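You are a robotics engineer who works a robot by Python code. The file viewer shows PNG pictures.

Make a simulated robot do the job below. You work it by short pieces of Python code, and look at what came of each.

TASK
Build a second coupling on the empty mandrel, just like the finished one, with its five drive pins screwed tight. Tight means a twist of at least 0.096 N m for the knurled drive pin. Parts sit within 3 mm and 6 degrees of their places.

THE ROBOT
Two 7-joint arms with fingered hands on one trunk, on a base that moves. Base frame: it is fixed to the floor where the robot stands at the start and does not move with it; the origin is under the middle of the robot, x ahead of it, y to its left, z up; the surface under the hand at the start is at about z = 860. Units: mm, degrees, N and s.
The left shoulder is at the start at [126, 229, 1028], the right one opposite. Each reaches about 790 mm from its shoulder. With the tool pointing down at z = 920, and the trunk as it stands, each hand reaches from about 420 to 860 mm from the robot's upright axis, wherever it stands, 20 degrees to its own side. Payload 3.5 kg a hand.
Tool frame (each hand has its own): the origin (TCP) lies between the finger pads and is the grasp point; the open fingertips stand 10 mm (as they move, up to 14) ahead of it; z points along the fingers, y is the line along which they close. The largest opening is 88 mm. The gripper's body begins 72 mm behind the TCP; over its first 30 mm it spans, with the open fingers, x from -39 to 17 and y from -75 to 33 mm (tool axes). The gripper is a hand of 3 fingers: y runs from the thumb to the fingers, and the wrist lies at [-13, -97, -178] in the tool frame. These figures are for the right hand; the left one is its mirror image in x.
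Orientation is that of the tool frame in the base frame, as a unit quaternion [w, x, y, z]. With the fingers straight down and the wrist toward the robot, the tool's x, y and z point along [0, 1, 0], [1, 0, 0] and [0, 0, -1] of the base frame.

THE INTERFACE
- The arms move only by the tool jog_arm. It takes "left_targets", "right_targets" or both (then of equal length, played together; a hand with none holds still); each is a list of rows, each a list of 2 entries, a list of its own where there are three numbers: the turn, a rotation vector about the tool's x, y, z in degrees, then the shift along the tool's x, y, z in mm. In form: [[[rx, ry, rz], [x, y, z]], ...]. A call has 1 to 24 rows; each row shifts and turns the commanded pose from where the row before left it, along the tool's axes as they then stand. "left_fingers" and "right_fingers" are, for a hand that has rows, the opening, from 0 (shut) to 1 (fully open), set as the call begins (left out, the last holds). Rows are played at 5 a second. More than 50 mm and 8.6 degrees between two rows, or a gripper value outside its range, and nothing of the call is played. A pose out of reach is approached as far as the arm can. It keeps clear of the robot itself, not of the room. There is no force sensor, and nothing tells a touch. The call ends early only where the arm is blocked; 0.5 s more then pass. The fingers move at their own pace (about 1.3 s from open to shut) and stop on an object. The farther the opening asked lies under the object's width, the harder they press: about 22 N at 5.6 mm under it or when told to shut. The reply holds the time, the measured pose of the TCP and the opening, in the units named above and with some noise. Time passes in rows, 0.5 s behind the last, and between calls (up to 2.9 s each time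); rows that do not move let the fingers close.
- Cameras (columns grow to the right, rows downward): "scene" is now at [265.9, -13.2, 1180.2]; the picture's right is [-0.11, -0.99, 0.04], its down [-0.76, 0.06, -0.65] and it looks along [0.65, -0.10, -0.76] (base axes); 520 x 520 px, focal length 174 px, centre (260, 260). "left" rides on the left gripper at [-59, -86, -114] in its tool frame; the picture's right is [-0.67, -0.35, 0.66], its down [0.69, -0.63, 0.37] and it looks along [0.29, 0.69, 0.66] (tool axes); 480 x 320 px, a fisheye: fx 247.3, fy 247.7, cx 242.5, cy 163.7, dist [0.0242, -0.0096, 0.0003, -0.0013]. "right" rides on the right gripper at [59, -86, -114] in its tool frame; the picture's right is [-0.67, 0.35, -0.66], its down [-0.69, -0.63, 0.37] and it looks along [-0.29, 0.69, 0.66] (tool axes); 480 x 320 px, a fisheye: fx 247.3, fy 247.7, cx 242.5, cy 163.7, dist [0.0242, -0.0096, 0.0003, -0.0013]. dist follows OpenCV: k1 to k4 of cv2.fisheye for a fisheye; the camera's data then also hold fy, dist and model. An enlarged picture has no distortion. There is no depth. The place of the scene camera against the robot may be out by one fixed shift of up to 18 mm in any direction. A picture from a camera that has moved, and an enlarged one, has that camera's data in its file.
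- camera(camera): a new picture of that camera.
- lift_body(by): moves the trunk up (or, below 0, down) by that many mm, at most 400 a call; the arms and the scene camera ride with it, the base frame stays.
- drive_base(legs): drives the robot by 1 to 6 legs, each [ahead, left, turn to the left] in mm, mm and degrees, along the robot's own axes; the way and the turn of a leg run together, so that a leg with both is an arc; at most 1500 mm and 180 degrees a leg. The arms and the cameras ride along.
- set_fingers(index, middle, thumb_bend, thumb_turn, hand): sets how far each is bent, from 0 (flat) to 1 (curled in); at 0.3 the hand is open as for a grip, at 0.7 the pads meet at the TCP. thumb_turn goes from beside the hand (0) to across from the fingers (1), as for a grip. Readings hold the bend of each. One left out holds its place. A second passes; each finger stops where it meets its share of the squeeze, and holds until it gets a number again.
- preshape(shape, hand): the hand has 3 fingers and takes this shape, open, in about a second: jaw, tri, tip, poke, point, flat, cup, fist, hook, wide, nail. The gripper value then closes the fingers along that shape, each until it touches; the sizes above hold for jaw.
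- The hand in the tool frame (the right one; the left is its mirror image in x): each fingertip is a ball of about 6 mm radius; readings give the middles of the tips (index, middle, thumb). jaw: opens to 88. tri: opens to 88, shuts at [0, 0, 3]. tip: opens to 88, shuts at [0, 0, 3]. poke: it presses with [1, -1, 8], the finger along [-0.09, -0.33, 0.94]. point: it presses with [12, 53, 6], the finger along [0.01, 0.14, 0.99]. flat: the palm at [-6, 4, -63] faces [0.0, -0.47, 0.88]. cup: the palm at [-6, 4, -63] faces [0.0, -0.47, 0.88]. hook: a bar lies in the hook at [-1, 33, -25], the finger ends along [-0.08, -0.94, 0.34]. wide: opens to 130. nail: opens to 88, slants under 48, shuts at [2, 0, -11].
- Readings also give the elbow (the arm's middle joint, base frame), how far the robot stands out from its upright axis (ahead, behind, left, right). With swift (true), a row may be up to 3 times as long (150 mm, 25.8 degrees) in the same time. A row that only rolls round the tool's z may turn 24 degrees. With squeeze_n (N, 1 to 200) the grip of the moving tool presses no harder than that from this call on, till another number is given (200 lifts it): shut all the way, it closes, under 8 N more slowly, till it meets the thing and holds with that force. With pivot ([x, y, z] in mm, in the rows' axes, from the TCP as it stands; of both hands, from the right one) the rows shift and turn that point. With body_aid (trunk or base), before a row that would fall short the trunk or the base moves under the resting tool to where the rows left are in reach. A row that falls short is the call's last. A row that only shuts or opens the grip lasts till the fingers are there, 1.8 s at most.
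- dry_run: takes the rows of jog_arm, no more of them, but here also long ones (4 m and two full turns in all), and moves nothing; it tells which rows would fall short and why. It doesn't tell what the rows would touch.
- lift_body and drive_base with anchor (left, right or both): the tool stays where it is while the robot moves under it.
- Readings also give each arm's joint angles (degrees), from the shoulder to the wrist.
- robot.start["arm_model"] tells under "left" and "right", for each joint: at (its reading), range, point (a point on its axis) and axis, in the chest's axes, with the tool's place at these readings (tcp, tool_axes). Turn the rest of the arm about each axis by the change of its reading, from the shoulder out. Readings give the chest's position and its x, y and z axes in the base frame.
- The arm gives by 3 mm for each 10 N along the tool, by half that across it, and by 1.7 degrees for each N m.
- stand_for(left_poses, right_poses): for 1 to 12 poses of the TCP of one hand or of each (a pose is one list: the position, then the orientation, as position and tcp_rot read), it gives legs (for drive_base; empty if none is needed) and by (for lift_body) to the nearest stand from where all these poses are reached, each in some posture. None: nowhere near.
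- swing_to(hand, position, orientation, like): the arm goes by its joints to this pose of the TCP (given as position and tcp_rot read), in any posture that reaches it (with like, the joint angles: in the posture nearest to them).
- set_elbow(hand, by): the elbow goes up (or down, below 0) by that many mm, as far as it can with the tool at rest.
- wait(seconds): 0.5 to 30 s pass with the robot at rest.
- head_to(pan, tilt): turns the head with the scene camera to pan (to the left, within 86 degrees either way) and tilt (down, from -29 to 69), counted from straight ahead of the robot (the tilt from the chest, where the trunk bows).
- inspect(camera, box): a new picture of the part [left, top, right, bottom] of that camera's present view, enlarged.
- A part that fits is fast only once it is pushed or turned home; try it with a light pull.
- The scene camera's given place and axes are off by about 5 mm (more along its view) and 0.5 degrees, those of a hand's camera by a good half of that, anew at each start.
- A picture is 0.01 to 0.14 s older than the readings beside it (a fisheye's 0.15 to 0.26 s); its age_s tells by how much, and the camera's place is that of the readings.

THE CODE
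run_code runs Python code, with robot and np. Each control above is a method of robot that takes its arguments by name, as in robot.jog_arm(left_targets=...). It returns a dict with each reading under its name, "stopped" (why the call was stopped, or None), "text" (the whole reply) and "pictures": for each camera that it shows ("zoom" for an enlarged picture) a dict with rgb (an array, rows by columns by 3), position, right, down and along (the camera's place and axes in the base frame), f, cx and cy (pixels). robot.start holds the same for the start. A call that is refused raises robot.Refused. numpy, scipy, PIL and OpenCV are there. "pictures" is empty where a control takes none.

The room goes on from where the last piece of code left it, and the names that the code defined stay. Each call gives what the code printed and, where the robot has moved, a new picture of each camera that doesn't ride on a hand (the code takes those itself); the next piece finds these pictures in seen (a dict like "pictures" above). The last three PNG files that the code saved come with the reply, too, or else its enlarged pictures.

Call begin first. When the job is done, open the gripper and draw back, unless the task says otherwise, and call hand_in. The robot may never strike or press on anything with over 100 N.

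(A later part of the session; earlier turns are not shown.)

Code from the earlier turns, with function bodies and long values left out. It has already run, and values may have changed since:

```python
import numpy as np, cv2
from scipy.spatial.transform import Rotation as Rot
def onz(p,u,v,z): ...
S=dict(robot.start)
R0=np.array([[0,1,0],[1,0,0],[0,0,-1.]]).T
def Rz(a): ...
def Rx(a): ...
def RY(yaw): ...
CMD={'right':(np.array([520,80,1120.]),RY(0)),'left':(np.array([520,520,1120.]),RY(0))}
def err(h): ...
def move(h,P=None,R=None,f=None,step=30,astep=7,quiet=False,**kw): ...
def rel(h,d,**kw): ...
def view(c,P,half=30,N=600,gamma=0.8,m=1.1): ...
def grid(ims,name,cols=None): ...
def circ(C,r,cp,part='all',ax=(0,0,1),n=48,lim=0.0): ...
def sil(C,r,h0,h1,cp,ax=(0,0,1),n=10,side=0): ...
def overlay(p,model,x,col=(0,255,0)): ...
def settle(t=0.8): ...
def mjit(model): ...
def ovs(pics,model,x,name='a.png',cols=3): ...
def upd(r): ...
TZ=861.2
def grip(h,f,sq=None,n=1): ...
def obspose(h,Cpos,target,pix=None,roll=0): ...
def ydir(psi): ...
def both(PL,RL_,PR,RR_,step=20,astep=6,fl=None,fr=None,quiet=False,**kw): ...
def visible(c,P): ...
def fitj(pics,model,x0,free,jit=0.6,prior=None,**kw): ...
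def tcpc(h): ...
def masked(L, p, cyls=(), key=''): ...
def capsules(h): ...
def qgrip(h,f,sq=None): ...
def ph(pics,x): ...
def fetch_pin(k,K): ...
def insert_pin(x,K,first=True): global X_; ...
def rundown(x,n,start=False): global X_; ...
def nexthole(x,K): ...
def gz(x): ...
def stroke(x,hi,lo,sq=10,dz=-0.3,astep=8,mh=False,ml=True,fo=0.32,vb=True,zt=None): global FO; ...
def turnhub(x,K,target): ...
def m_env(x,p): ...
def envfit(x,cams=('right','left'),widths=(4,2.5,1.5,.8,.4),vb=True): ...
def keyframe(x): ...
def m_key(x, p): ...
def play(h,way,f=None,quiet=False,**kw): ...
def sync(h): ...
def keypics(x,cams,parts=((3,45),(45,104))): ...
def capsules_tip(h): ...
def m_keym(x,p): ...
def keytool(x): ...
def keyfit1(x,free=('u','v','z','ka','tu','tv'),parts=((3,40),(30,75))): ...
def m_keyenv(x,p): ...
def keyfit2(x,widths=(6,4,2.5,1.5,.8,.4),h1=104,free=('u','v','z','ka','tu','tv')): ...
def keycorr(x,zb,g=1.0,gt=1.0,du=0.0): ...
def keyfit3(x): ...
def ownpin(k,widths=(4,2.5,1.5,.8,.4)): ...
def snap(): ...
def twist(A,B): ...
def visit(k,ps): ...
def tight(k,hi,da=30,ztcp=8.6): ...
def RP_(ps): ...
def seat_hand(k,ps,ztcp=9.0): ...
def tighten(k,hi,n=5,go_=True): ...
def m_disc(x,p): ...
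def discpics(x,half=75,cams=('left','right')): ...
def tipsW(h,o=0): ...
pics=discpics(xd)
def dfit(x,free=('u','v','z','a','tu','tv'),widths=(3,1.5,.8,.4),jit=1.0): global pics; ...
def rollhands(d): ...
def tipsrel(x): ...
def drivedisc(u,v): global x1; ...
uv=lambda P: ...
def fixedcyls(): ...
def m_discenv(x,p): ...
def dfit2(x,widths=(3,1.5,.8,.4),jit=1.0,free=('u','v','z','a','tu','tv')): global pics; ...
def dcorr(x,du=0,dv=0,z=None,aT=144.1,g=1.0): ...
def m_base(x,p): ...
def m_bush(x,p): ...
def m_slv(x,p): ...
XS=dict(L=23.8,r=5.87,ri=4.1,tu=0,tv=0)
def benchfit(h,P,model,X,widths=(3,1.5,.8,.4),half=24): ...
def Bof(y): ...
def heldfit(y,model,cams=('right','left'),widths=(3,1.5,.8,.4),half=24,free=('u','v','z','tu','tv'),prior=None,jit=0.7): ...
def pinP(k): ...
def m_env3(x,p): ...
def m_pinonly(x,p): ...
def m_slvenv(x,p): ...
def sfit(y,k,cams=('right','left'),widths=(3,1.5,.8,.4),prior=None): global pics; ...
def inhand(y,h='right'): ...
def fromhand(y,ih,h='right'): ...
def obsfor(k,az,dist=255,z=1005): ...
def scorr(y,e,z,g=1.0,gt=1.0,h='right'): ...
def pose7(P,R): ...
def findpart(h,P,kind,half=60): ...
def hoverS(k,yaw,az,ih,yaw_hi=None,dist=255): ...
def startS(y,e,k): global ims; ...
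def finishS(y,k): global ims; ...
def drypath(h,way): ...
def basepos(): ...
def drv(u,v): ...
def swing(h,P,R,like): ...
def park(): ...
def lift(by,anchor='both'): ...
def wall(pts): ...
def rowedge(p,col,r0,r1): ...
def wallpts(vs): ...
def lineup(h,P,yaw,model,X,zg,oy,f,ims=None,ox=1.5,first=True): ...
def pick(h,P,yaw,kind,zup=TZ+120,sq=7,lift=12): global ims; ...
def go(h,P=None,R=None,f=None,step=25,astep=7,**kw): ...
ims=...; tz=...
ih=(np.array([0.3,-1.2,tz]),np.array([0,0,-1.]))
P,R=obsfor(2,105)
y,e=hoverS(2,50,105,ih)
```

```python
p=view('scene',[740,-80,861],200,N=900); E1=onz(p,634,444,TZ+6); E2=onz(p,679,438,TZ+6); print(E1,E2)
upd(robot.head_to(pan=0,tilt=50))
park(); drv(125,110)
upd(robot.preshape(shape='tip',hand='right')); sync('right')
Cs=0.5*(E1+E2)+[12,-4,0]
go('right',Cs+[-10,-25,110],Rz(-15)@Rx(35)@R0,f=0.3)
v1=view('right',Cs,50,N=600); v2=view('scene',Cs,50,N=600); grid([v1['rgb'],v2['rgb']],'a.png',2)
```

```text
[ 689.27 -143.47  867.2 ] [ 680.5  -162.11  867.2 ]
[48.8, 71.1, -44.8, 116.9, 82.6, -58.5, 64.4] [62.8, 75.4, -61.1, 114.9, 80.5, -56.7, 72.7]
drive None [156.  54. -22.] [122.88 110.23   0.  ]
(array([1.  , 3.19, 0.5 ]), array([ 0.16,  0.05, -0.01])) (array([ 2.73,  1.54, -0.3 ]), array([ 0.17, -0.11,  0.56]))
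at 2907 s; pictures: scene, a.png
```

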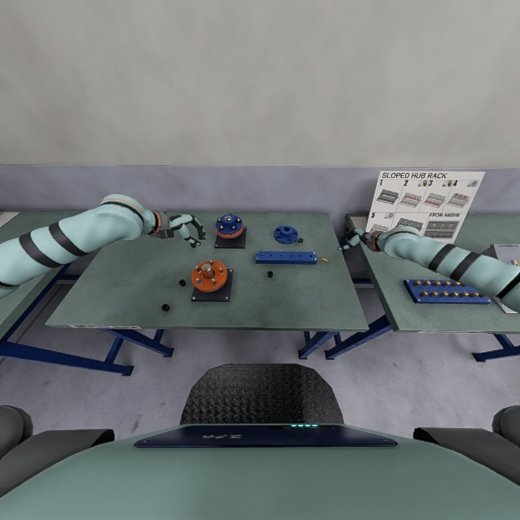

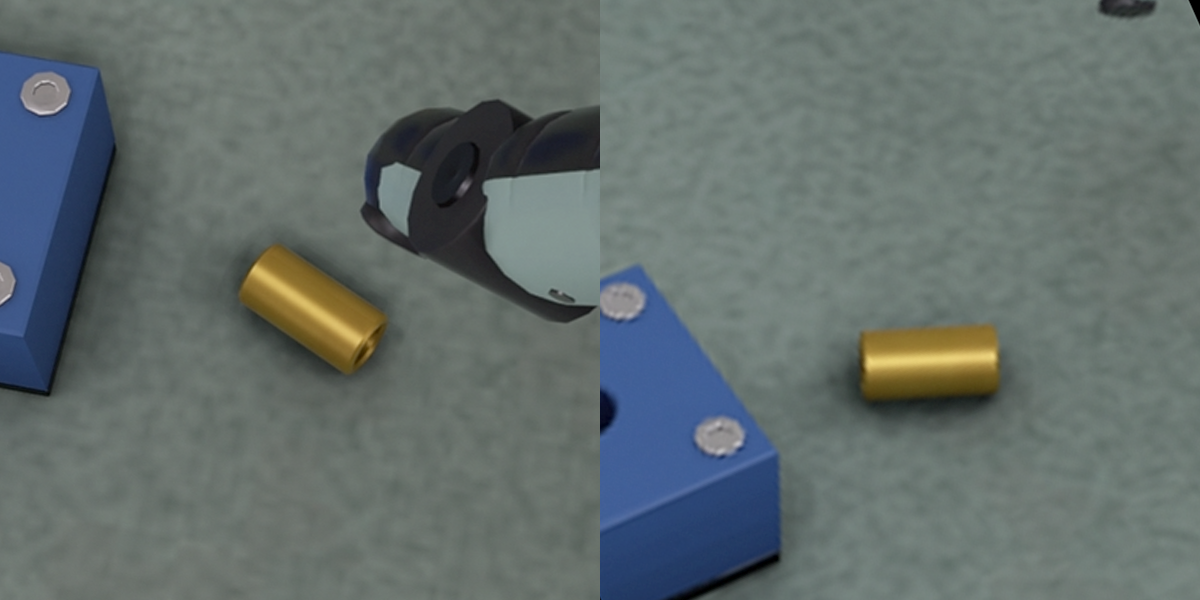

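```python
def axg(x): a,e=np.radians(x['az']),np.radians(x['el']); return np.array([np.cos(e)*np.cos(a),np.cos(e)*np.sin(a),np.sin(e)])
def m_lie(x,p):
    cp=p['position']; C=np.array([x['u'],x['v'],x['z']]); ax=axg(x); L=[sil(C,5.87,-10.5,10.5,cp,ax,20)]
    for sg in(1,-1):
        E=C+ax*sg*11.45; facing=p.setdefault('_f%d'%sg,bool((cp-E)@ax*sg>0))
        L.append(circ(E,5.55,cp,'far' if facing else 'near',ax,32,lim=0.25))
    return masked(L,p,(),'lie')
def liefit(y,widths=(3,1.5,.8,.4),free=('u','v','z','az'),cams=('right',),zp=None,model=m_lie,half=24):
    ps=[]
    for c in cams:
        p=view(c,Bof(y),half,N=500); p.update(grp=c,caps=capsules('right')+capsules('left'),jit=0.01 if c==cams[0] else 8); ps.append(p)
    return fitj(ps,model,y,list(free),widths=widths,prior=zp,thr=1.2),ps
A_=onz(v1,257,272,TZ+5.9); B_=onz(v1,368,346,TZ+5.9); d=B_-A_; print(A_,B_)
yl=dict(u=0.5*(A_+B_)[0],v=0.5*(A_+B_)[1],z=TZ+5.87,az=np.degrees(np.arctan2(d[1],d[0])),el=0)
ZP=dict(z=(TZ+5.87,0.6)); yl,ps=liefit(yl,zp=ZP); ims=[overlay(ps[0],mjit(m_lie),yl)]
def Rpinch(az,t): return Rz(az+90)@Rx(t)@R0
R=Rpinch(yl['az'],50); G=Bof(yl)+3.0*axg(yl)+[0,0,0.5]-R@[0,0,3]; print(G,R)
go('right',G+[0,0,50],R,f=0.27); go('right',G+[0,0,14],R,step=8)
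yl,ps=liefit(yl,zp=ZP); ims.append(overlay(ps[0],mjit(m_lie),yl)); ims.append(view('scene',Bof(yl),40,N=500)['rgb']); print(S['right_fingertips'],tipsW('right')-Bof(yl))
grid(ims,'a.png',3)
```

```text
[ 700.59 -148.72  867.1 ] [ 690.94 -169.33  867.1 ]
{'u': 695.83, 'v': -159.07, 'z': 867.01, 'az': -115.56} med 0.079 [60] off [[0.0, -0.0, -0.0]]
[ 693.54 -163.85  869.44] [[ 0.28  0.9   0.33]
 [ 0.58 -0.43  0.69]
 [ 0.77  0.   -0.64]]
{'u': 697.02, 'v': -159.51, 'z': 867.06, 'az': -115.68} med 0.026 [28] off [[0.0, -0.0, -0.0]]
[[-0.6, 18.0, 4.7], [-7.4, -2.2, -40.2], [0.3, -19.0, 3.3]] [[ 15.02  -7.8   13.37]
 [-18.71   7.42  15.04]]
at 2911 s; pictures: scene, a.png
```

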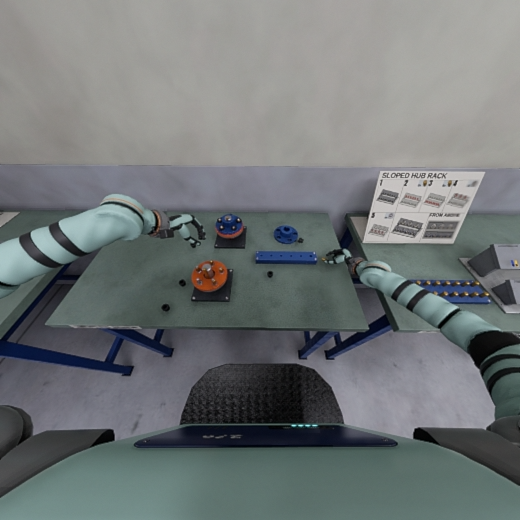

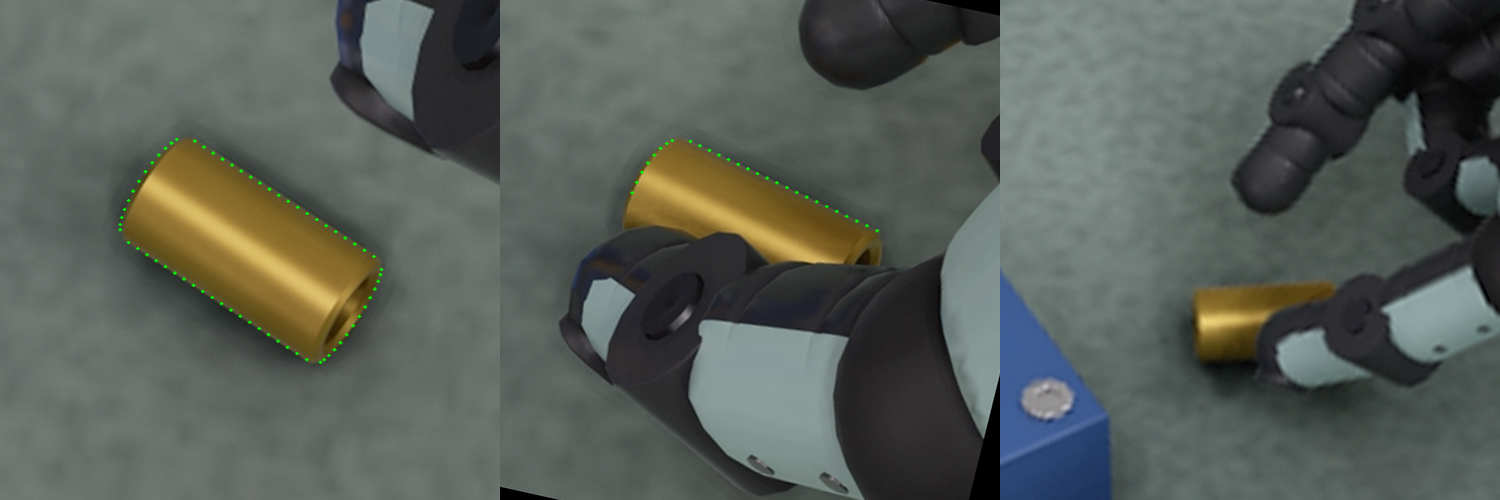

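```python
def tiperr():
    t=tipsW('right'); m=t.mean(0); return Bof(yl)+3.0*axg(yl)+[0,0,0.2]-m,t-Bof(yl)
e,t=tiperr(); rel('right',e,step=2,quiet=True); settle()
for it in range(3):
    yl,ps=liefit(yl,zp=ZP,widths=(2,1,.5)); e,t=tiperr(); print(e.round(2),t.round(1).tolist(),err('right')[0])
    if abs(e@R[:,1])<0.8 and e[2]>-0.8 and np.linalg.norm(e)<2 or it==2: break
    rel('right',0.8*e,step=2,quiet=True); settle()
ims=[overlay(ps[0],mjit(m_lie),yl),view('scene',Bof(yl),30,N=500)['rgb']]
grip('right',0.09,6); ims+=[view('right',Bof(yl),24,N=500)['rgb'],view('scene',Bof(yl),30,N=500)['rgb']]
grid(ims,'a.png',4)
```

```text
{'u': 698.03, 'v': -159.62, 'z': 866.2, 'az': -115.18} med 0.087 [52] off [[-0.0, 0.0, -0.0]]
[ 0.19  0.9  -2.26] [[15.4, -11.2, 1.6], [-18.3, 4.0, 3.3]] [ 1.41 -0.2  -0.06]
{'u': 697.75, 'v': -158.28, 'z': 866.44, 'az': -115.28} med 0.05 [47] off [[-0.0, 0.0, -0.0]]
[-0.85  1.67  0.53] [[16.4, -12.0, -1.2], [-17.3, 3.3, 0.5]] [-0.39 -1.39  1.15]
{'u': 697.06, 'v': -159.47, 'z': 866.41, 'az': -115.05} med 0.072 [55] off [[-0.0, 0.0, -0.0]]
[ 0.75 -0.09 -0.91] [[15.1, -10.2, 0.3], [-19.1, 4.9, 1.9]] [ 0.98 -1.78  1.73]
grip right 0.09 w 7.8 [[1.1, 7.7, 2.8], [-7.4, -2.7, -44.9], [0.3, -10.2, 2.0]]
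at 2919 s; pictures: scene, a.png
```

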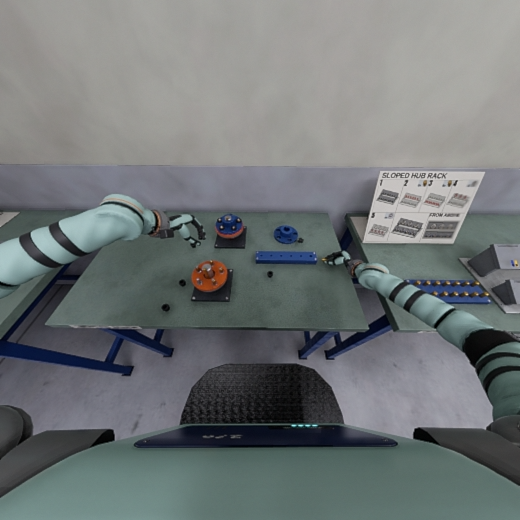

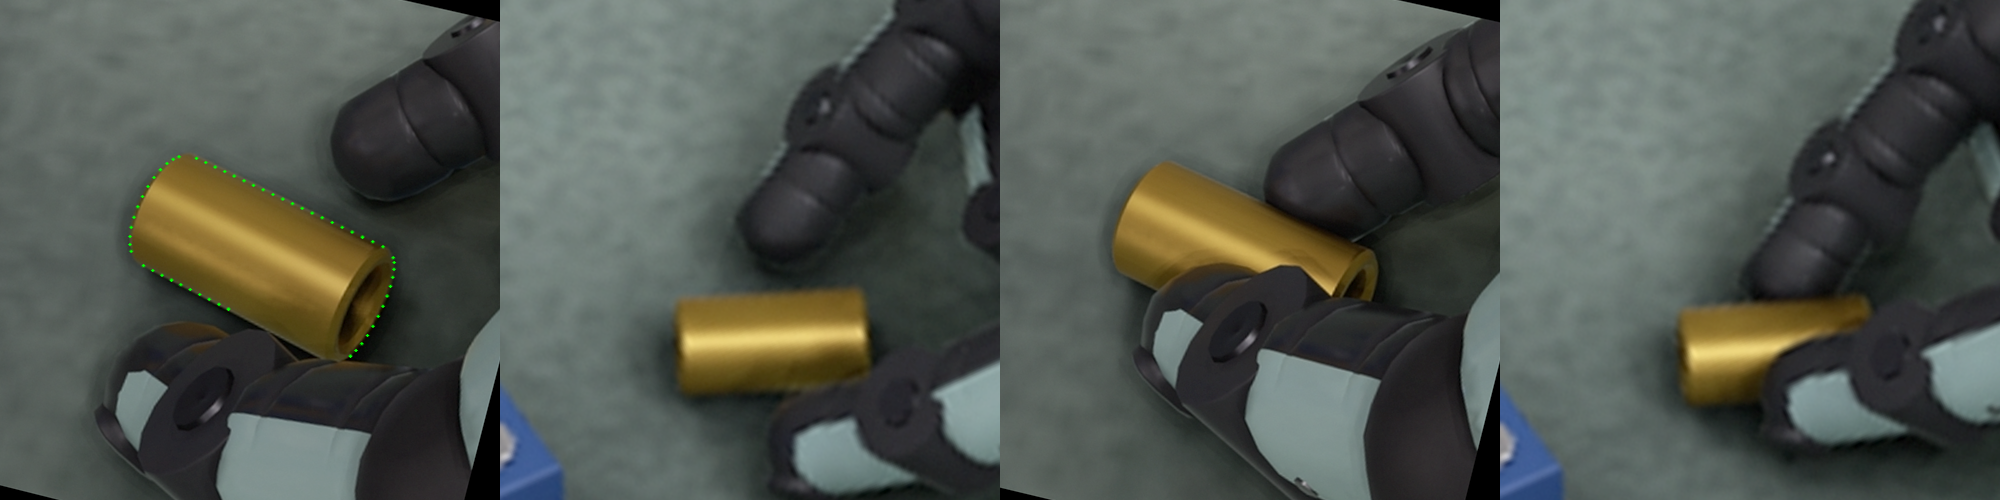

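```python
rel('right',[0,0,9],step=3,quiet=True); settle()
y2,ps=liefit(dict(yl,z=yl['z']+7.5),free=('u','v','z','az','el'),cams=('right',),zp=dict(el=(0,6),z=(yl['z']+7.5,2)),widths=(4,3,1.5,.8,.4))
print(S['right_gripper_width'],S['right_fingertips'],(tipsW('right')-Bof(y2)).round(1))
grid([overlay(ps[0],mjit(m_lie),y2),view('scene',Bof(y2),30,N=500)['rgb'],view('left',Bof(y2),40,N=500)['rgb'] if visible('left',Bof(y2)) else ps[0]['rgb']],'a.png',3)
```

```text
{'u': 694.73, 'v': -159.54, 'z': 874.17, 'az': -127.35, 'el': -1.0} med 0.163 [12] off [[0.0, -0.0, 0.0]]
7.5 [[1.1, 10.5, 3.8], [-6.7, -2.6, -39.1], [0.1, -9.5, 1.3]] [[12.  -3.9  3. ]
 [-7.2  2.2  3.8]]
at 2920 s; pictures: scene, a.png
```

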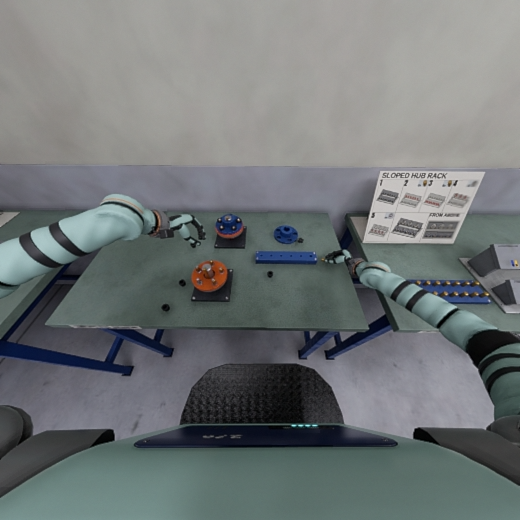

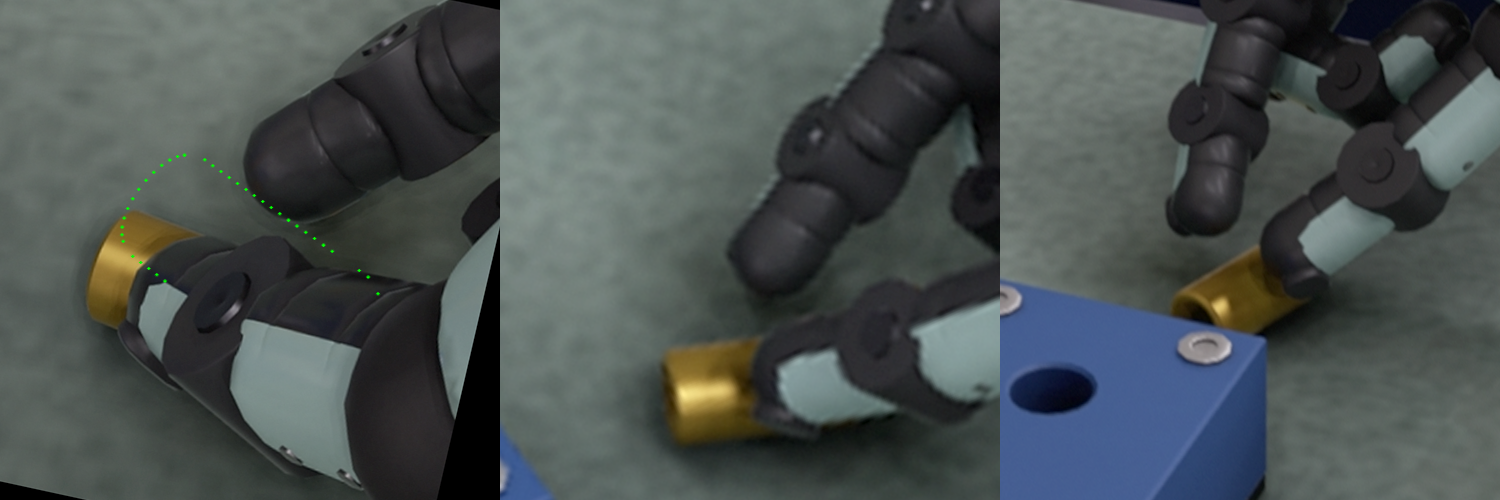

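```python
qgrip('right',0.27); settle()
P,R_,a=obspose('left',np.array([440.,10,985]),Bof(yl)); print(P,a)
print(drypath('left',[(P+[0,60,80],R_),(P,R_)]))
go('left',P+[0,60,80],R_,f=0.1); go('left',P,R_,step=15)
yl,ps=liefit(yl,zp=ZP,widths=(4,3,2,1,.5)); e,t=tiperr(); print(e,t)
rel('right',e,step=2,quiet=True); settle(); yl,ps=liefit(yl,zp=ZP,widths=(2,1,.5)); print(tiperr(),err('right'))
grid([overlay(ps[0],mjit(m_lie),yl),view('left',Bof(yl)+[0,-10,5],35,N=800)['rgb']],'a.png',2)
```

```text
[575.32 -13.58 914.25] [-35.32  23.27]
(6, 'every row is in reach')
{'u': 695.25, 'v': -157.65, 'z': 866.7, 'az': -109.59} med 0.067 [36] off [[-0.0, -0.0, -0.0]]
[ -1.26   2.46 -10.23] [[ 16.92 -12.5    9.77]
 [-16.41   1.92  11.09]]
{'u': 695.62, 'v': -157.33, 'z': 866.06, 'az': -109.27} med 0.084 [46] off [[0.0, -0.0, -0.0]]
(array([ 0.8 , -0.27, -1.55]), array([[ 14.02,  -9.6 ,   1.37],
       [-17.59,   4.49,   2.14]])) (array([ 0.5 , -1.4 ,  2.36]), array([ 0.43, -0.23,  0.47]))
at 2932 s; pictures: scene, a.png
```

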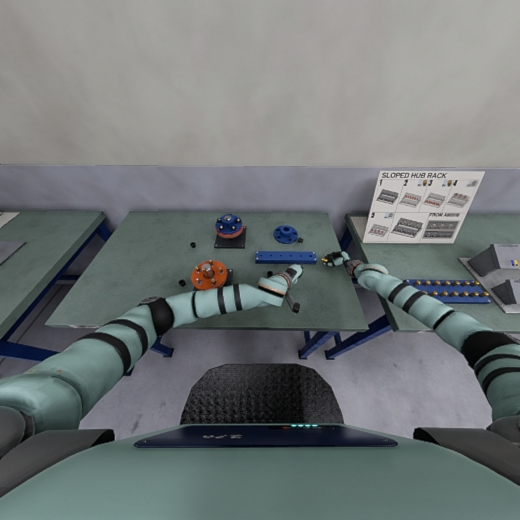

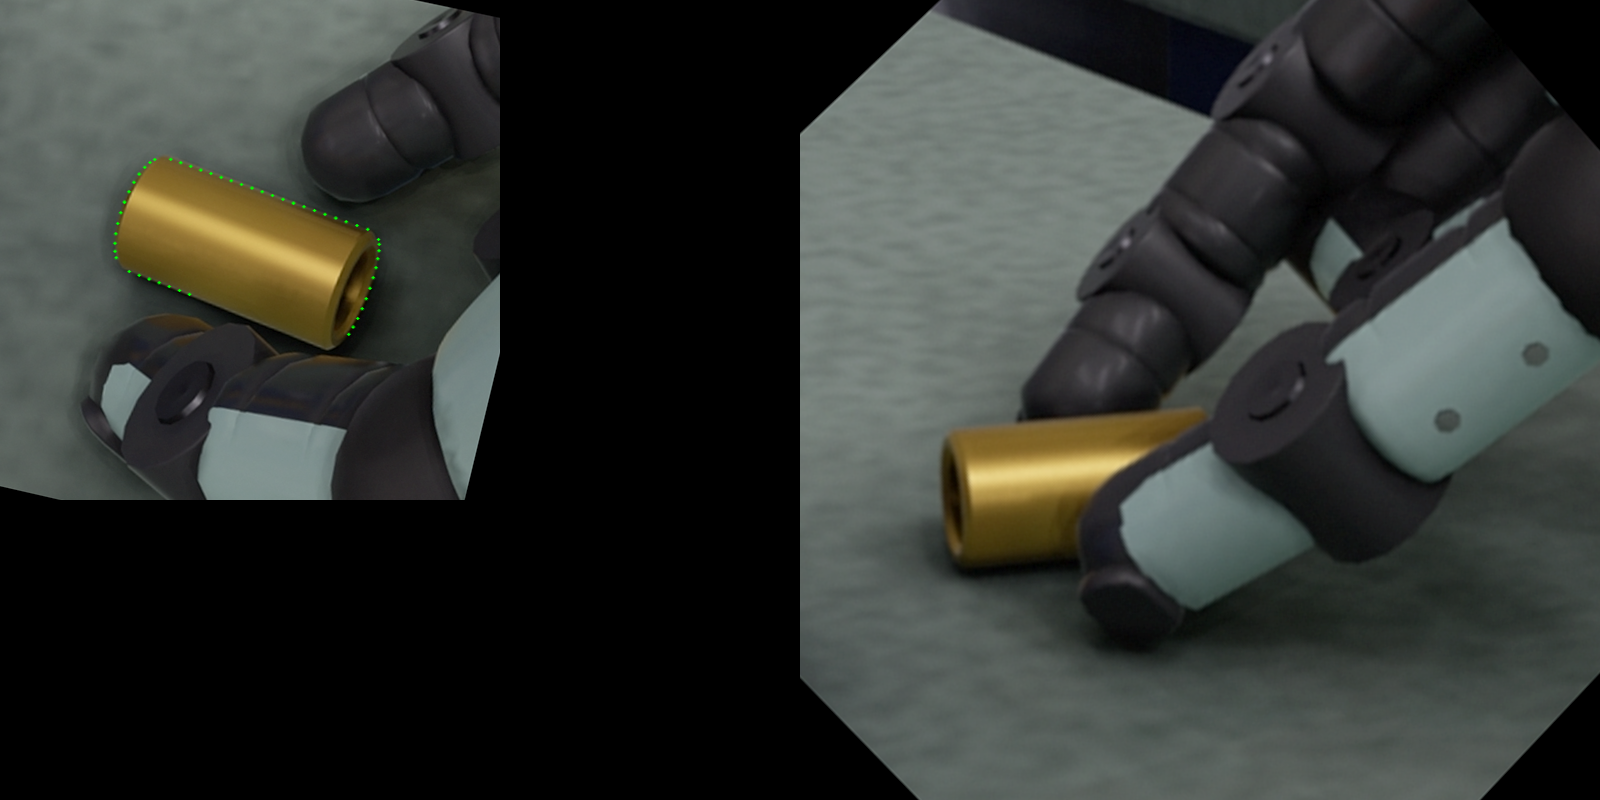

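```python
rel('right',[0,0,25],step=5,quiet=True); settle(); sync('right')
go('right',Bof(yl)+[0,-5,45],Rpinch(yl['az'],45))
upd(robot.preshape(shape='nail',hand='right')); settle(); print(S['right_fingertips'],S['right_gripper_width'])
ims=[]
for f in(0.25,0.12):
    grip('right',f); ims+=[view('left',tcpc('right')+[0,-5,8],40,N=500)['rgb'],view('right',tcpc('right')+[0,-5,8],40,N=500)['rgb']]
grip('right',0.25)
grid(ims,'a.png',4)
```

```text
[[0.7, 48.9, 2.2], [-6.7, -2.6, -39.1], [-0.1, -50.2, 1.5]] 88.0
grip right 0.25 w 21.4 [[2.3, 17.0, -9.9], [-8.3, -3.2, -40.5], [1.0, -16.2, -11.6]] 
grip right 0.12 w 11.4 [[2.9, 12.3, -10.3], [-6.9, -2.7, -40.2], [2.1, -11.4, -11.7]] 
grip right 0.25 w 21.1 [[2.2, 17.1, -10.2], [-6.9, -2.7, -40.2], [1.8, -16.6, -10.5]]
at 2946 s; pictures: scene, a.png
```

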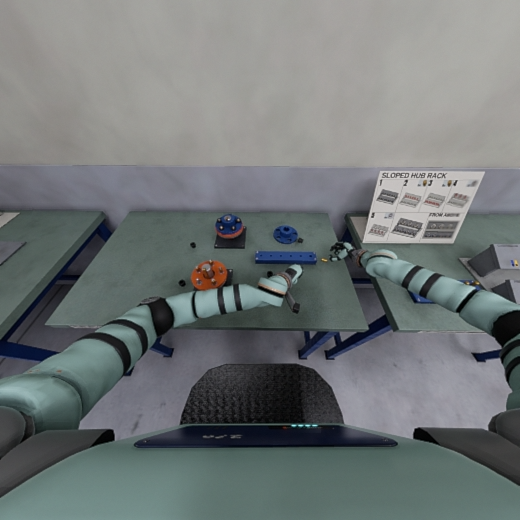

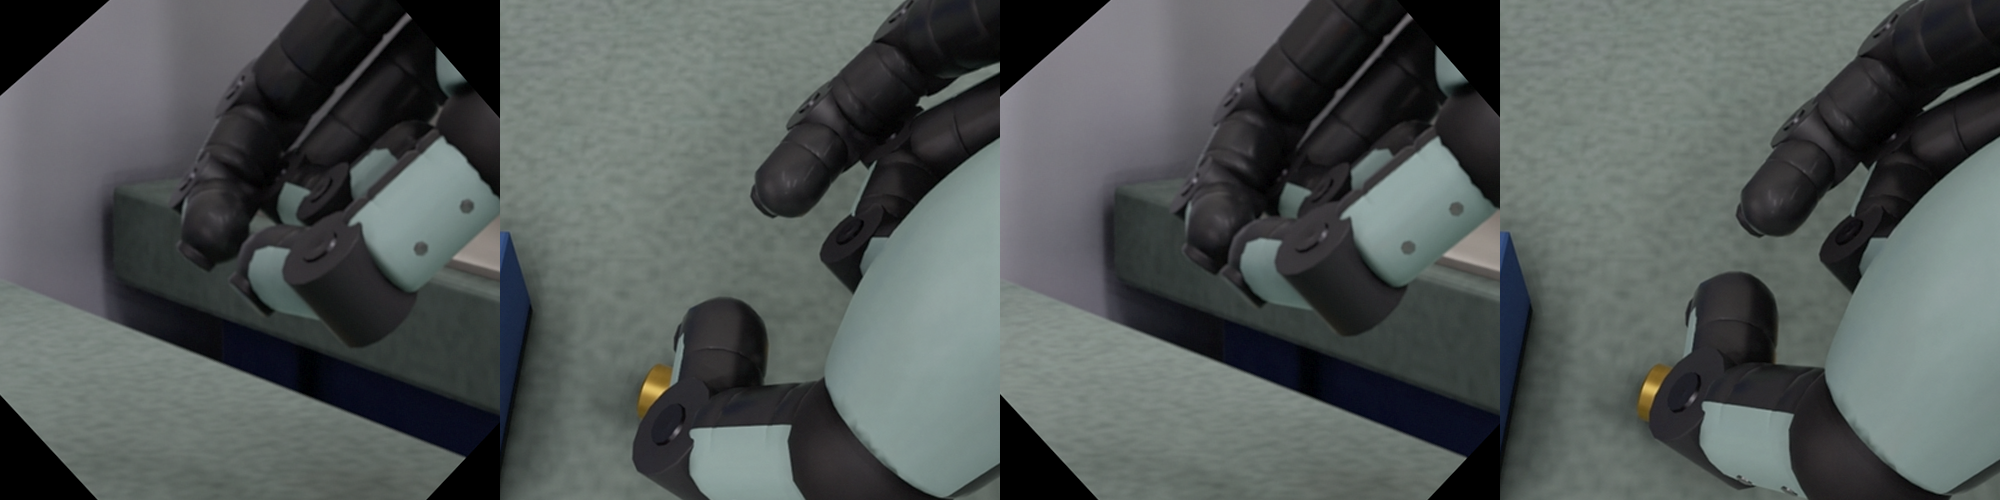

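```python
upd(robot.preshape(shape='tip',hand='right')); grip('right',0.27); sync('right')
R=Rot.from_rotvec(axg(yl)*2.0,degrees=True).as_matrix()@Rpinch(yl['az'],50); print(R[:,1])
if R[2,1]<0: R=Rot.from_rotvec(-axg(yl)*2.0,degrees=True).as_matrix()@Rpinch(yl['az'],50)
print(R[:,1])
G=Bof(yl)+3.0*axg(yl)-R@[0,0,3]; go('right',G+[0,0,10],R,step=8)
def tiperr(hz=1.6):
    t=tipsW('right'); m=t.mean(0); return Bof(yl)+2.5*axg(yl)+[0,0,hz]-m,t-Bof(yl)
for it in range(4):
    yl,ps=liefit(yl,zp=ZP,widths=(2,1,.5)); e,t=tiperr(); print(e.round(2),t.round(1).tolist(),err('right')[0])
    if abs(e@R[:,1])<0.8 and e[2]>-0.6 and np.linalg.norm(e)<2 or it==3: break
    rel('right',(0.9 if it==0 else 0.8)*e,step=2,quiet=True); settle()
ims=[view('left',Bof(yl)+[0,-5,5],28,N=500)['rgb']]
grip('right',0,8); ims+=[view('left',Bof(yl)+[0,-5,5],28,N=500)['rgb']]
rel('right',[0,0,8],step=4,quiet=True); settle(); print(S['right_gripper_width'],S['right_fingertips'])
ims+=[view('left',Bof(yl)+[0,-5,5],28,N=500)['rgb'],view('right',Bof(yl)+[0,0,8],24,N=500)['rgb']]
grid(ims,'a.png',4)
```

```text
grip right 0.27 w 25.3 [[0.3, 17.6, 2.9], [-6.1, -2.0, -40.1], [0.1, -17.9, 2.5]] 
[ 0.94 -0.33  0.03]
[ 0.94 -0.33  0.03]
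{'u': 694.41, 'v': -157.64, 'z': 866.95, 'az': -110.92} med 0.038 [32] off [[-0.0, -0.0, -0.0]]
[-1.71 -1.01 -8.36] [[17.6, -7.1, 10.6], [-16.0, 4.4, 9.3]] [ 0.46 -0.05  0.45]
{'u': 695.66, 'v': -158.38, 'z': 866.17, 'az': -110.09} med 0.052 [49] off [[-0.0, 0.0, -0.0]]
[ 2.63 -0.03 -1.84] [[13.3, -8.0, 4.1], [-20.3, 3.4, 2.8]] [-2.4  -0.02 -0.32]
{'u': 695.12, 'v': -158.46, 'z': 866.27, 'az': -110.05} med 0.054 [50] off [[-0.0, 0.0, -0.0]]
[-0.03  0.05 -0.82] [[15.5, -8.3, 3.1], [-17.2, 3.6, 1.7]] [-1.95  0.11 -0.45]
{'u': 694.78, 'v': -158.31, 'z': 866.16, 'az': -110.12} med 0.047 [46] off [[-0.0, 0.0, -0.0]]
[ 0.65 -0.33 -0.9 ] [[15.8, -7.8, 2.8], [-18.8, 3.7, 2.2]] [-1.71  0.59  0.  ]
grip right 0 w 7.5 [[0.5, 9.9, 2.6], [-7.3, -3.8, -46.1], [2.4, -10.3, 1.8]] 
8.6 [[0.5, 9.9, 2.6], [-6.4, -1.6, -46.2], [0.7, -11.4, 1.7]]
at 2960 s; pictures: scene, a.png
```

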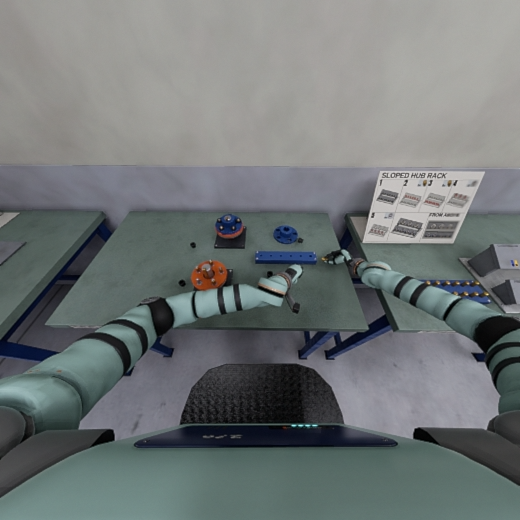

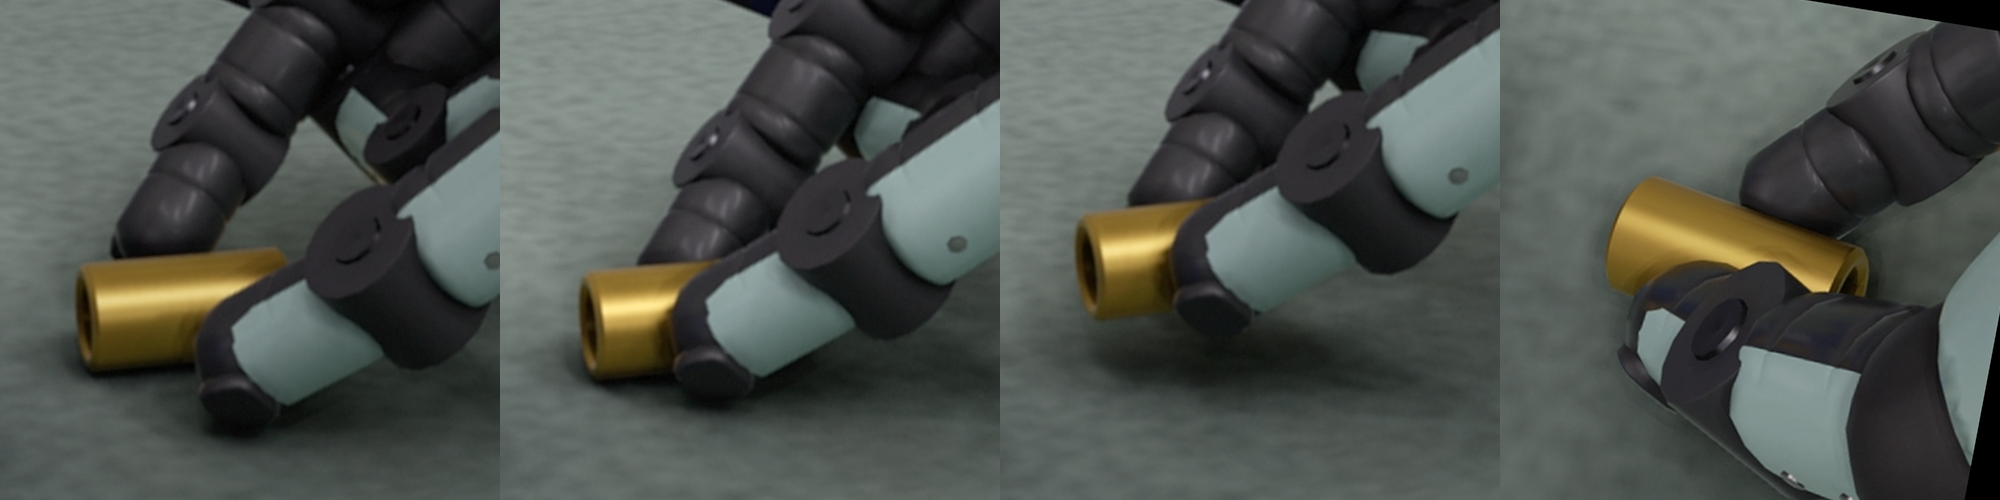

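```python
az=yl['az']; axd=np.array([np.cos(np.radians(az)),np.sin(np.radians(az)),0]); yv=np.cross([0,0,1],axd)
Rr=Rot.from_rotvec(-90*yv,degrees=True).as_matrix(); print(Rr@axd)
Rn=Rr@CMD['right'][1]; Gp=np.array([630.,-125,TZ+21]); Pn=Gp-Rn@[0,0,3]
print(Rn.round(2),drypath('right',[(Gp-CMD['right'][1]@[0,0,3],CMD['right'][1]),(Pn,Rn)]))
PL=CMD['left'][0]+[-70,150,70]; print(drypath('left',[(PL,CMD['left'][1])]))
```

```text
[-0. -0.  1.]
[[ 0.23  0.95 -0.21]
 [ 0.73 -0.31 -0.61]
 [-0.64 -0.01 -0.77]] (7, 'right hand would fall short: row 7 (row 7: the arm would meet the other arm; short by 0.0 mm and 9.0 degrees; the last pose is in reach with the trunk moved by -50.0 mm; with body_aid the robot looks for a place from which the rows are in reach)')
(3, 'every row is in reach')
at 2960 s; pictures: scene
```

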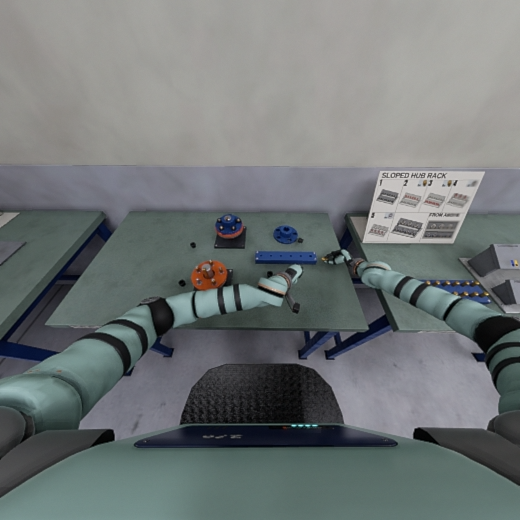

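```python
Gp=np.array([620.,-130,TZ+20]); Pn=Gp-Rn@[0,0,3]
both(PL,CMD['left'][1],Gp-CMD['right'][1]@[0,0,3]+[0,-5,0],CMD['right'][1],step=25,quiet=True)
tx=drypath('right',[(Pn,Rn)]); print(tx,S['right_gripper_width'])
if tx[1].startswith('every'):
    move('right',Pn,Rn,astep=7,quiet=True); settle()
print(S['right_gripper_width'],S['right_fingertips'],S['right_joint angles'])
T_=tipsW('right').mean(0)
ims=[view('right',T_-[0,0,4],28,N=600),view('scene',T_-[0,0,4],28,N=600)]
grid([p['rgb'] for p in ims],'a.png',2); print(T_)
```

```text
(5, 'every row is in reach') 8.2
0.0 [[1.7, 3.5, 2.7], [-6.6, -2.5, -48.4], [-0.8, -4.8, 1.6]] [40.6, 25.4, -50.5, 83.0, 45.6, -134.4, 99.0]
[ 616.97 -128.6   883.39]
at 2967 s; pictures: scene, a.png
```

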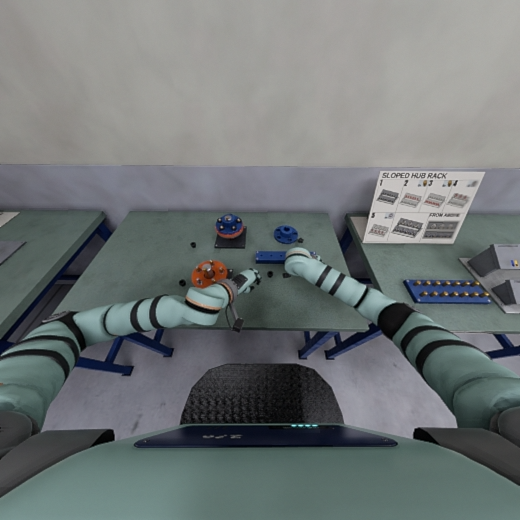

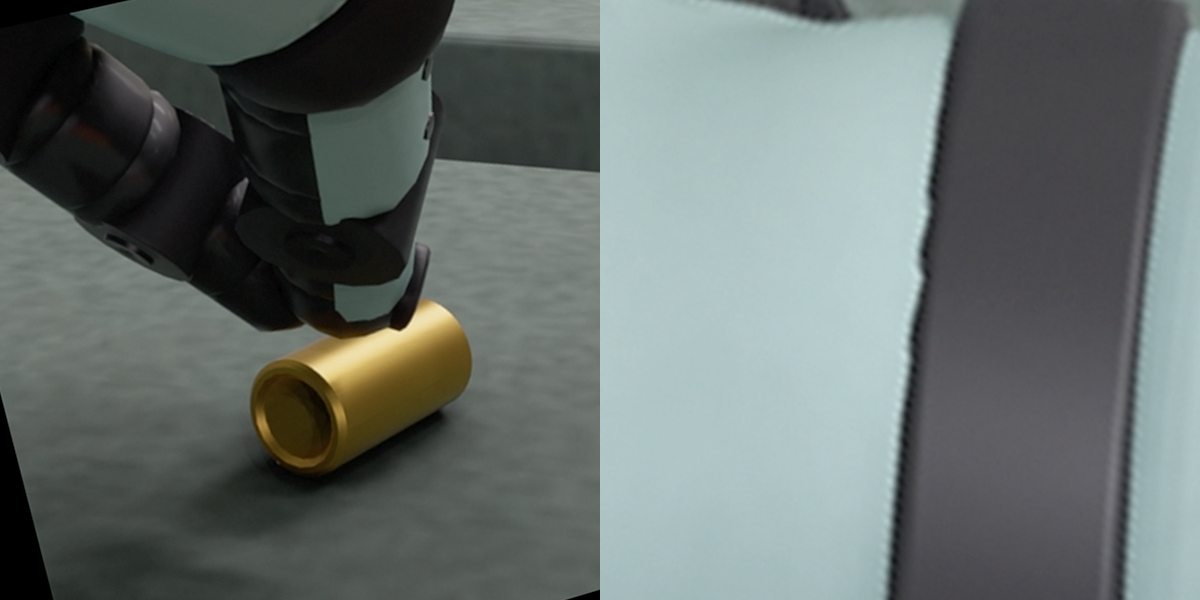

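```python
p=ims[0]; A_=onz(p,298,417,TZ+5.9); B_=onz(p,432,350,TZ+5.9); print(A_,B_)
go('right',CMD['right'][0]+[0,0,50],step=10); go('right',[620,-150,945],RY(-10),f=0.3)
Cs=0.5*(A_+B_); v1=view('right',Cs,45,N=600); grid([v1['rgb']],'a.png',1)
```

```text
[ 617.38 -129.26  867.1 ] [ 609.03 -149.91  867.1 ]
at 2971 s; pictures: scene, a.png
```

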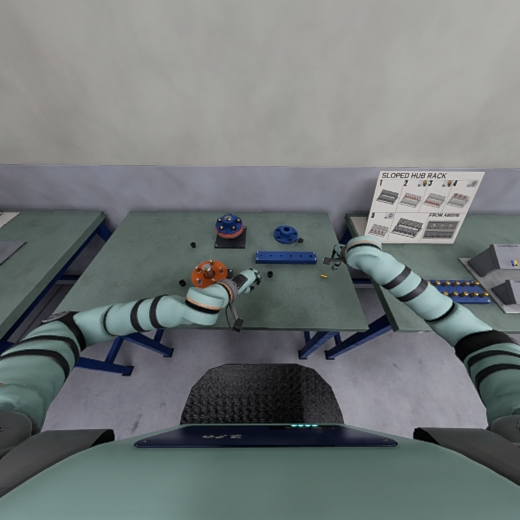

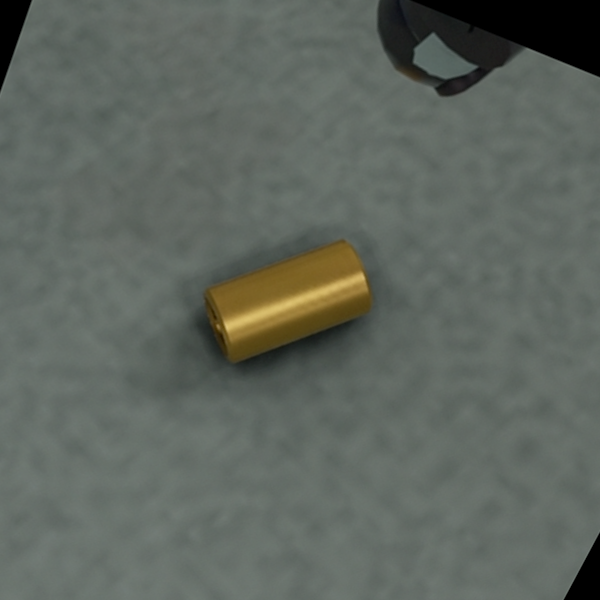

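```python
A_=onz(v1,220,325,TZ+5.9); B_=onz(v1,358,276,TZ+5.9); d=B_-A_
yl=dict(u=0.5*(A_+B_)[0],v=0.5*(A_+B_)[1],z=TZ+5.87,az=np.degrees(np.arctan2(d[1],d[0])),el=0); yl,ps=liefit(yl,zp=ZP)
go('right',[620,-150,1060],step=20); go('right',basepos()+[480,-230,1080],Rx(15)@RY(10))
go('left',[520,170,1070],Rx(-15)@RY(-25))
drv(125,-15)
go('right',basepos()+[420,-330,1120],Rx(15)@RY(0))
upd(robot.preshape(shape='nail',hand='left')); grip('left',0.25); sync('left')
R=RY(yl['az']+90); print(drypath('left',[(Bof(yl)+[0,0,80],R),(Bof(yl)+[0,0,-8],R)]))
def RH(zdir):  # left hand lying, camera up, fingers pointing along zdir
    z=ydir(zdir); x=np.array([0,0,-1.]); return np.c_[x,np.cross(z,x),z]
for zd in(-75,-60,-45): print(zd,drypath('left',[(np.array([540,120,1030]),RH(zd)),(pinP(2)*[1,1,0]+[0,0,1030],RH(zd)),(pinP(2)*[1,1,0]+[0,0,960],RH(zd))]))
```

```text
{'u': 614.35, 'v': -138.01, 'z': 867.01, 'az': -110.62} med 0.057 [65] off [[-0.0, -0.0, -0.0]]
drive None [111.3 -62.2 -21.9] [126.71 -14.21   0.  ]
(array([ 0.12, -1.93, -0.19]), array([ 0.05,  0.14, -0.  ])) (array([-1.96,  0.39,  0.48]), array([ 0.07,  0.06, -0.32]))
grip left 0.25 w 22.3 [[-1.8, 17.6, -10.5], [6.5, -3.2, -39.7], [-0.8, -18.2, -10.8]] 
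(6, 'every row is in reach')
-75 (9, 'every row is in reach')
-60 (9, 'every row is in reach')
-45 (10, 'every row is in reach')
at 2986 s; pictures: scene, 5517_zoom.png
```

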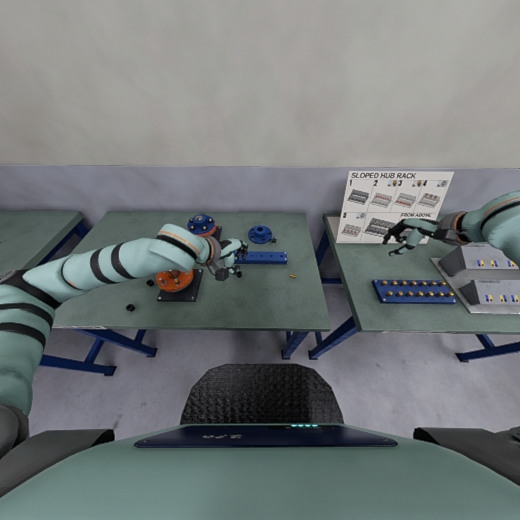

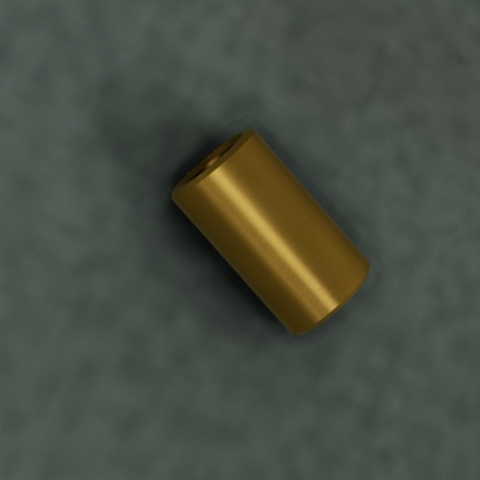

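```python
qgrip('right',0.08)
P,R_,a=obspose('right',Bof(yl)*[1,1,0]+270*ydir(-122)+[0,0,990],Bof(yl)); print(P,a,drypath('right',[(P+[0,-20,80],R_),(P,R_)]))
go('right',P+[0,-20,80],R_); go('right',P,R_,step=15)
go('left',Bof(yl)+[0,0,70],R); go('left',Bof(yl)+[0,0,12]-R@[1.5,0,0],R,step=12)
def tiperrL(hz):
    t=tipsW('left'); m=t.mean(0); return Bof(yl)-2.5*CMD['left'][1][:,0]+[0,0,hz]-m,t-Bof(yl)
ims=[]
for hz in(6,2.2,1.6,1.6):
    yl,ps=liefit(yl,zp=ZP,widths=(3,2,1,.5),cams=('left',)); e,t=tiperrL(hz); print(e.round(2),t.round(1).tolist(),err('left')[0])
    if hz<2 and abs(e@R[:,1])<0.8 and e[2]>-0.6: break
    rel('left',0.9*e,step=2,quiet=True); settle()
print(tiperrL(1.6),err('left')[0])
ims=[overlay(ps[0],mjit(m_lie),yl),view('right',Bof(yl)+[0,0,8],36,N=700)['rgb']]; grid(ims,'a.png',2)
```

```text
[ 583.91 -293.74  913.7 ] [59.09 20.67] (6, 'every row is in reach')
{'u': 614.01, 'v': -138.53, 'z': 867.67, 'az': -110.85} med 0.066 [41] off [[-0.0, 0.0, 0.0]]
[ -1.32  -0.11 -17.72] [[17.0, -9.1, 23.6], [-16.1, 4.6, 23.9]] [ 0.83  0.01 -0.41]
{'u': 612.94, 'v': -138.41, 'z': 867.17, 'az': -111.25} med 0.07 [43] off [[-0.0, 0.0, 0.0]]
[-0.2   0.5  -3.52] [[15.9, -9.7, 5.6], [-17.2, 4.0, 5.9]] [-1.49 -1.37 -1.76]
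{'u': 612.43, 'v': -137.8, 'z': 867.56, 'az': -111.13} med 0.091 [44] off [[-0.0, 0.0, 0.0]]
[-0.02 -0.55 -1.22] [[15.7, -8.6, 2.7], [-17.4, 5.1, 3.0]] [-0.34  0.   -1.1 ]
{'u': 613.48, 'v': -138.26, 'z': 867.52, 'az': -110.63} med 0.066 [44] off [[0.0, -0.0, 0.0]]
[-0.18  0.32 -0.77] [[15.8, -9.5, 2.2], [-17.2, 4.2, 2.5]] [ 0.47  0.94 -0.9 ]
(array([0.34, 1.41, 1.03]), array([[ 15.32, -10.6 ,   0.41],
       [-17.77,   3.1 ,   0.72]])) [-0.38 -1.08 -0.81]
at 3009 s; pictures: scene, a.png
```

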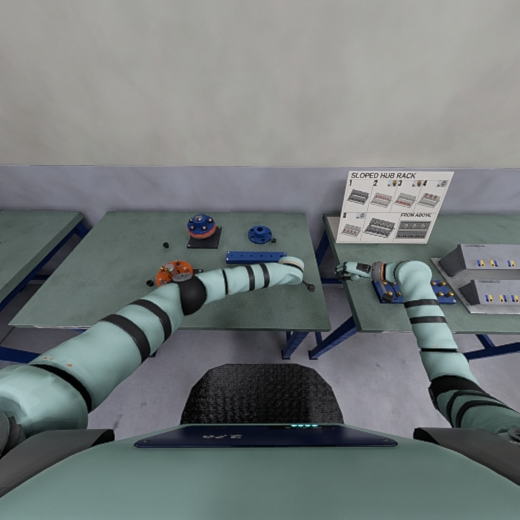

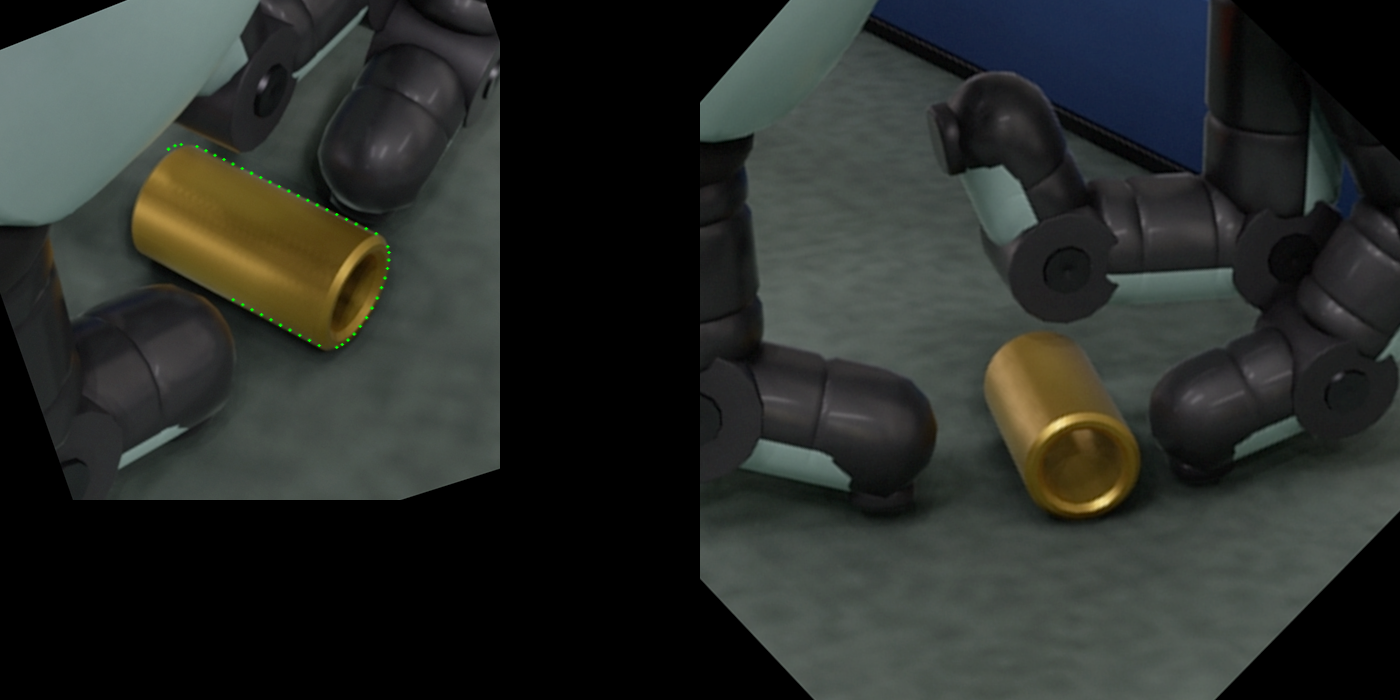

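```python
grip('left',0,5); Cv=Bof(yl)+[0,0,6]
ims=[view('right',Cv,22,N=400)['rgb']]
rel('left',[0,0,8],step=8,quiet=True); settle()
for i in range(3):
    ims.append(view('right',Cv,22,N=400)['rgb']); print(S['left_gripper_width'],S['left_fingertips'])
    if i<2: upd(robot.wait(seconds=5)); settle()
grid(ims,'a.png',4)
```

```text
grip left 0 w 7.2 [[-3.4, 8.4, -10.7], [7.4, -4.0, -47.3], [-1.8, -11.9, -11.8]] 
7.2 [[-3.4, 8.4, -10.7], [7.4, -4.0, -47.3], [-1.8, -11.9, -11.8]]
7.2 [[-3.4, 8.4, -10.7], [7.0, -2.1, -48.3], [-1.8, -11.9, -11.8]]
7.2 [[-3.4, 8.4, -10.7], [7.0, -2.1, -48.3], [-1.8, -11.9, -11.8]]
at 3024 s; pictures: scene, a.png
```

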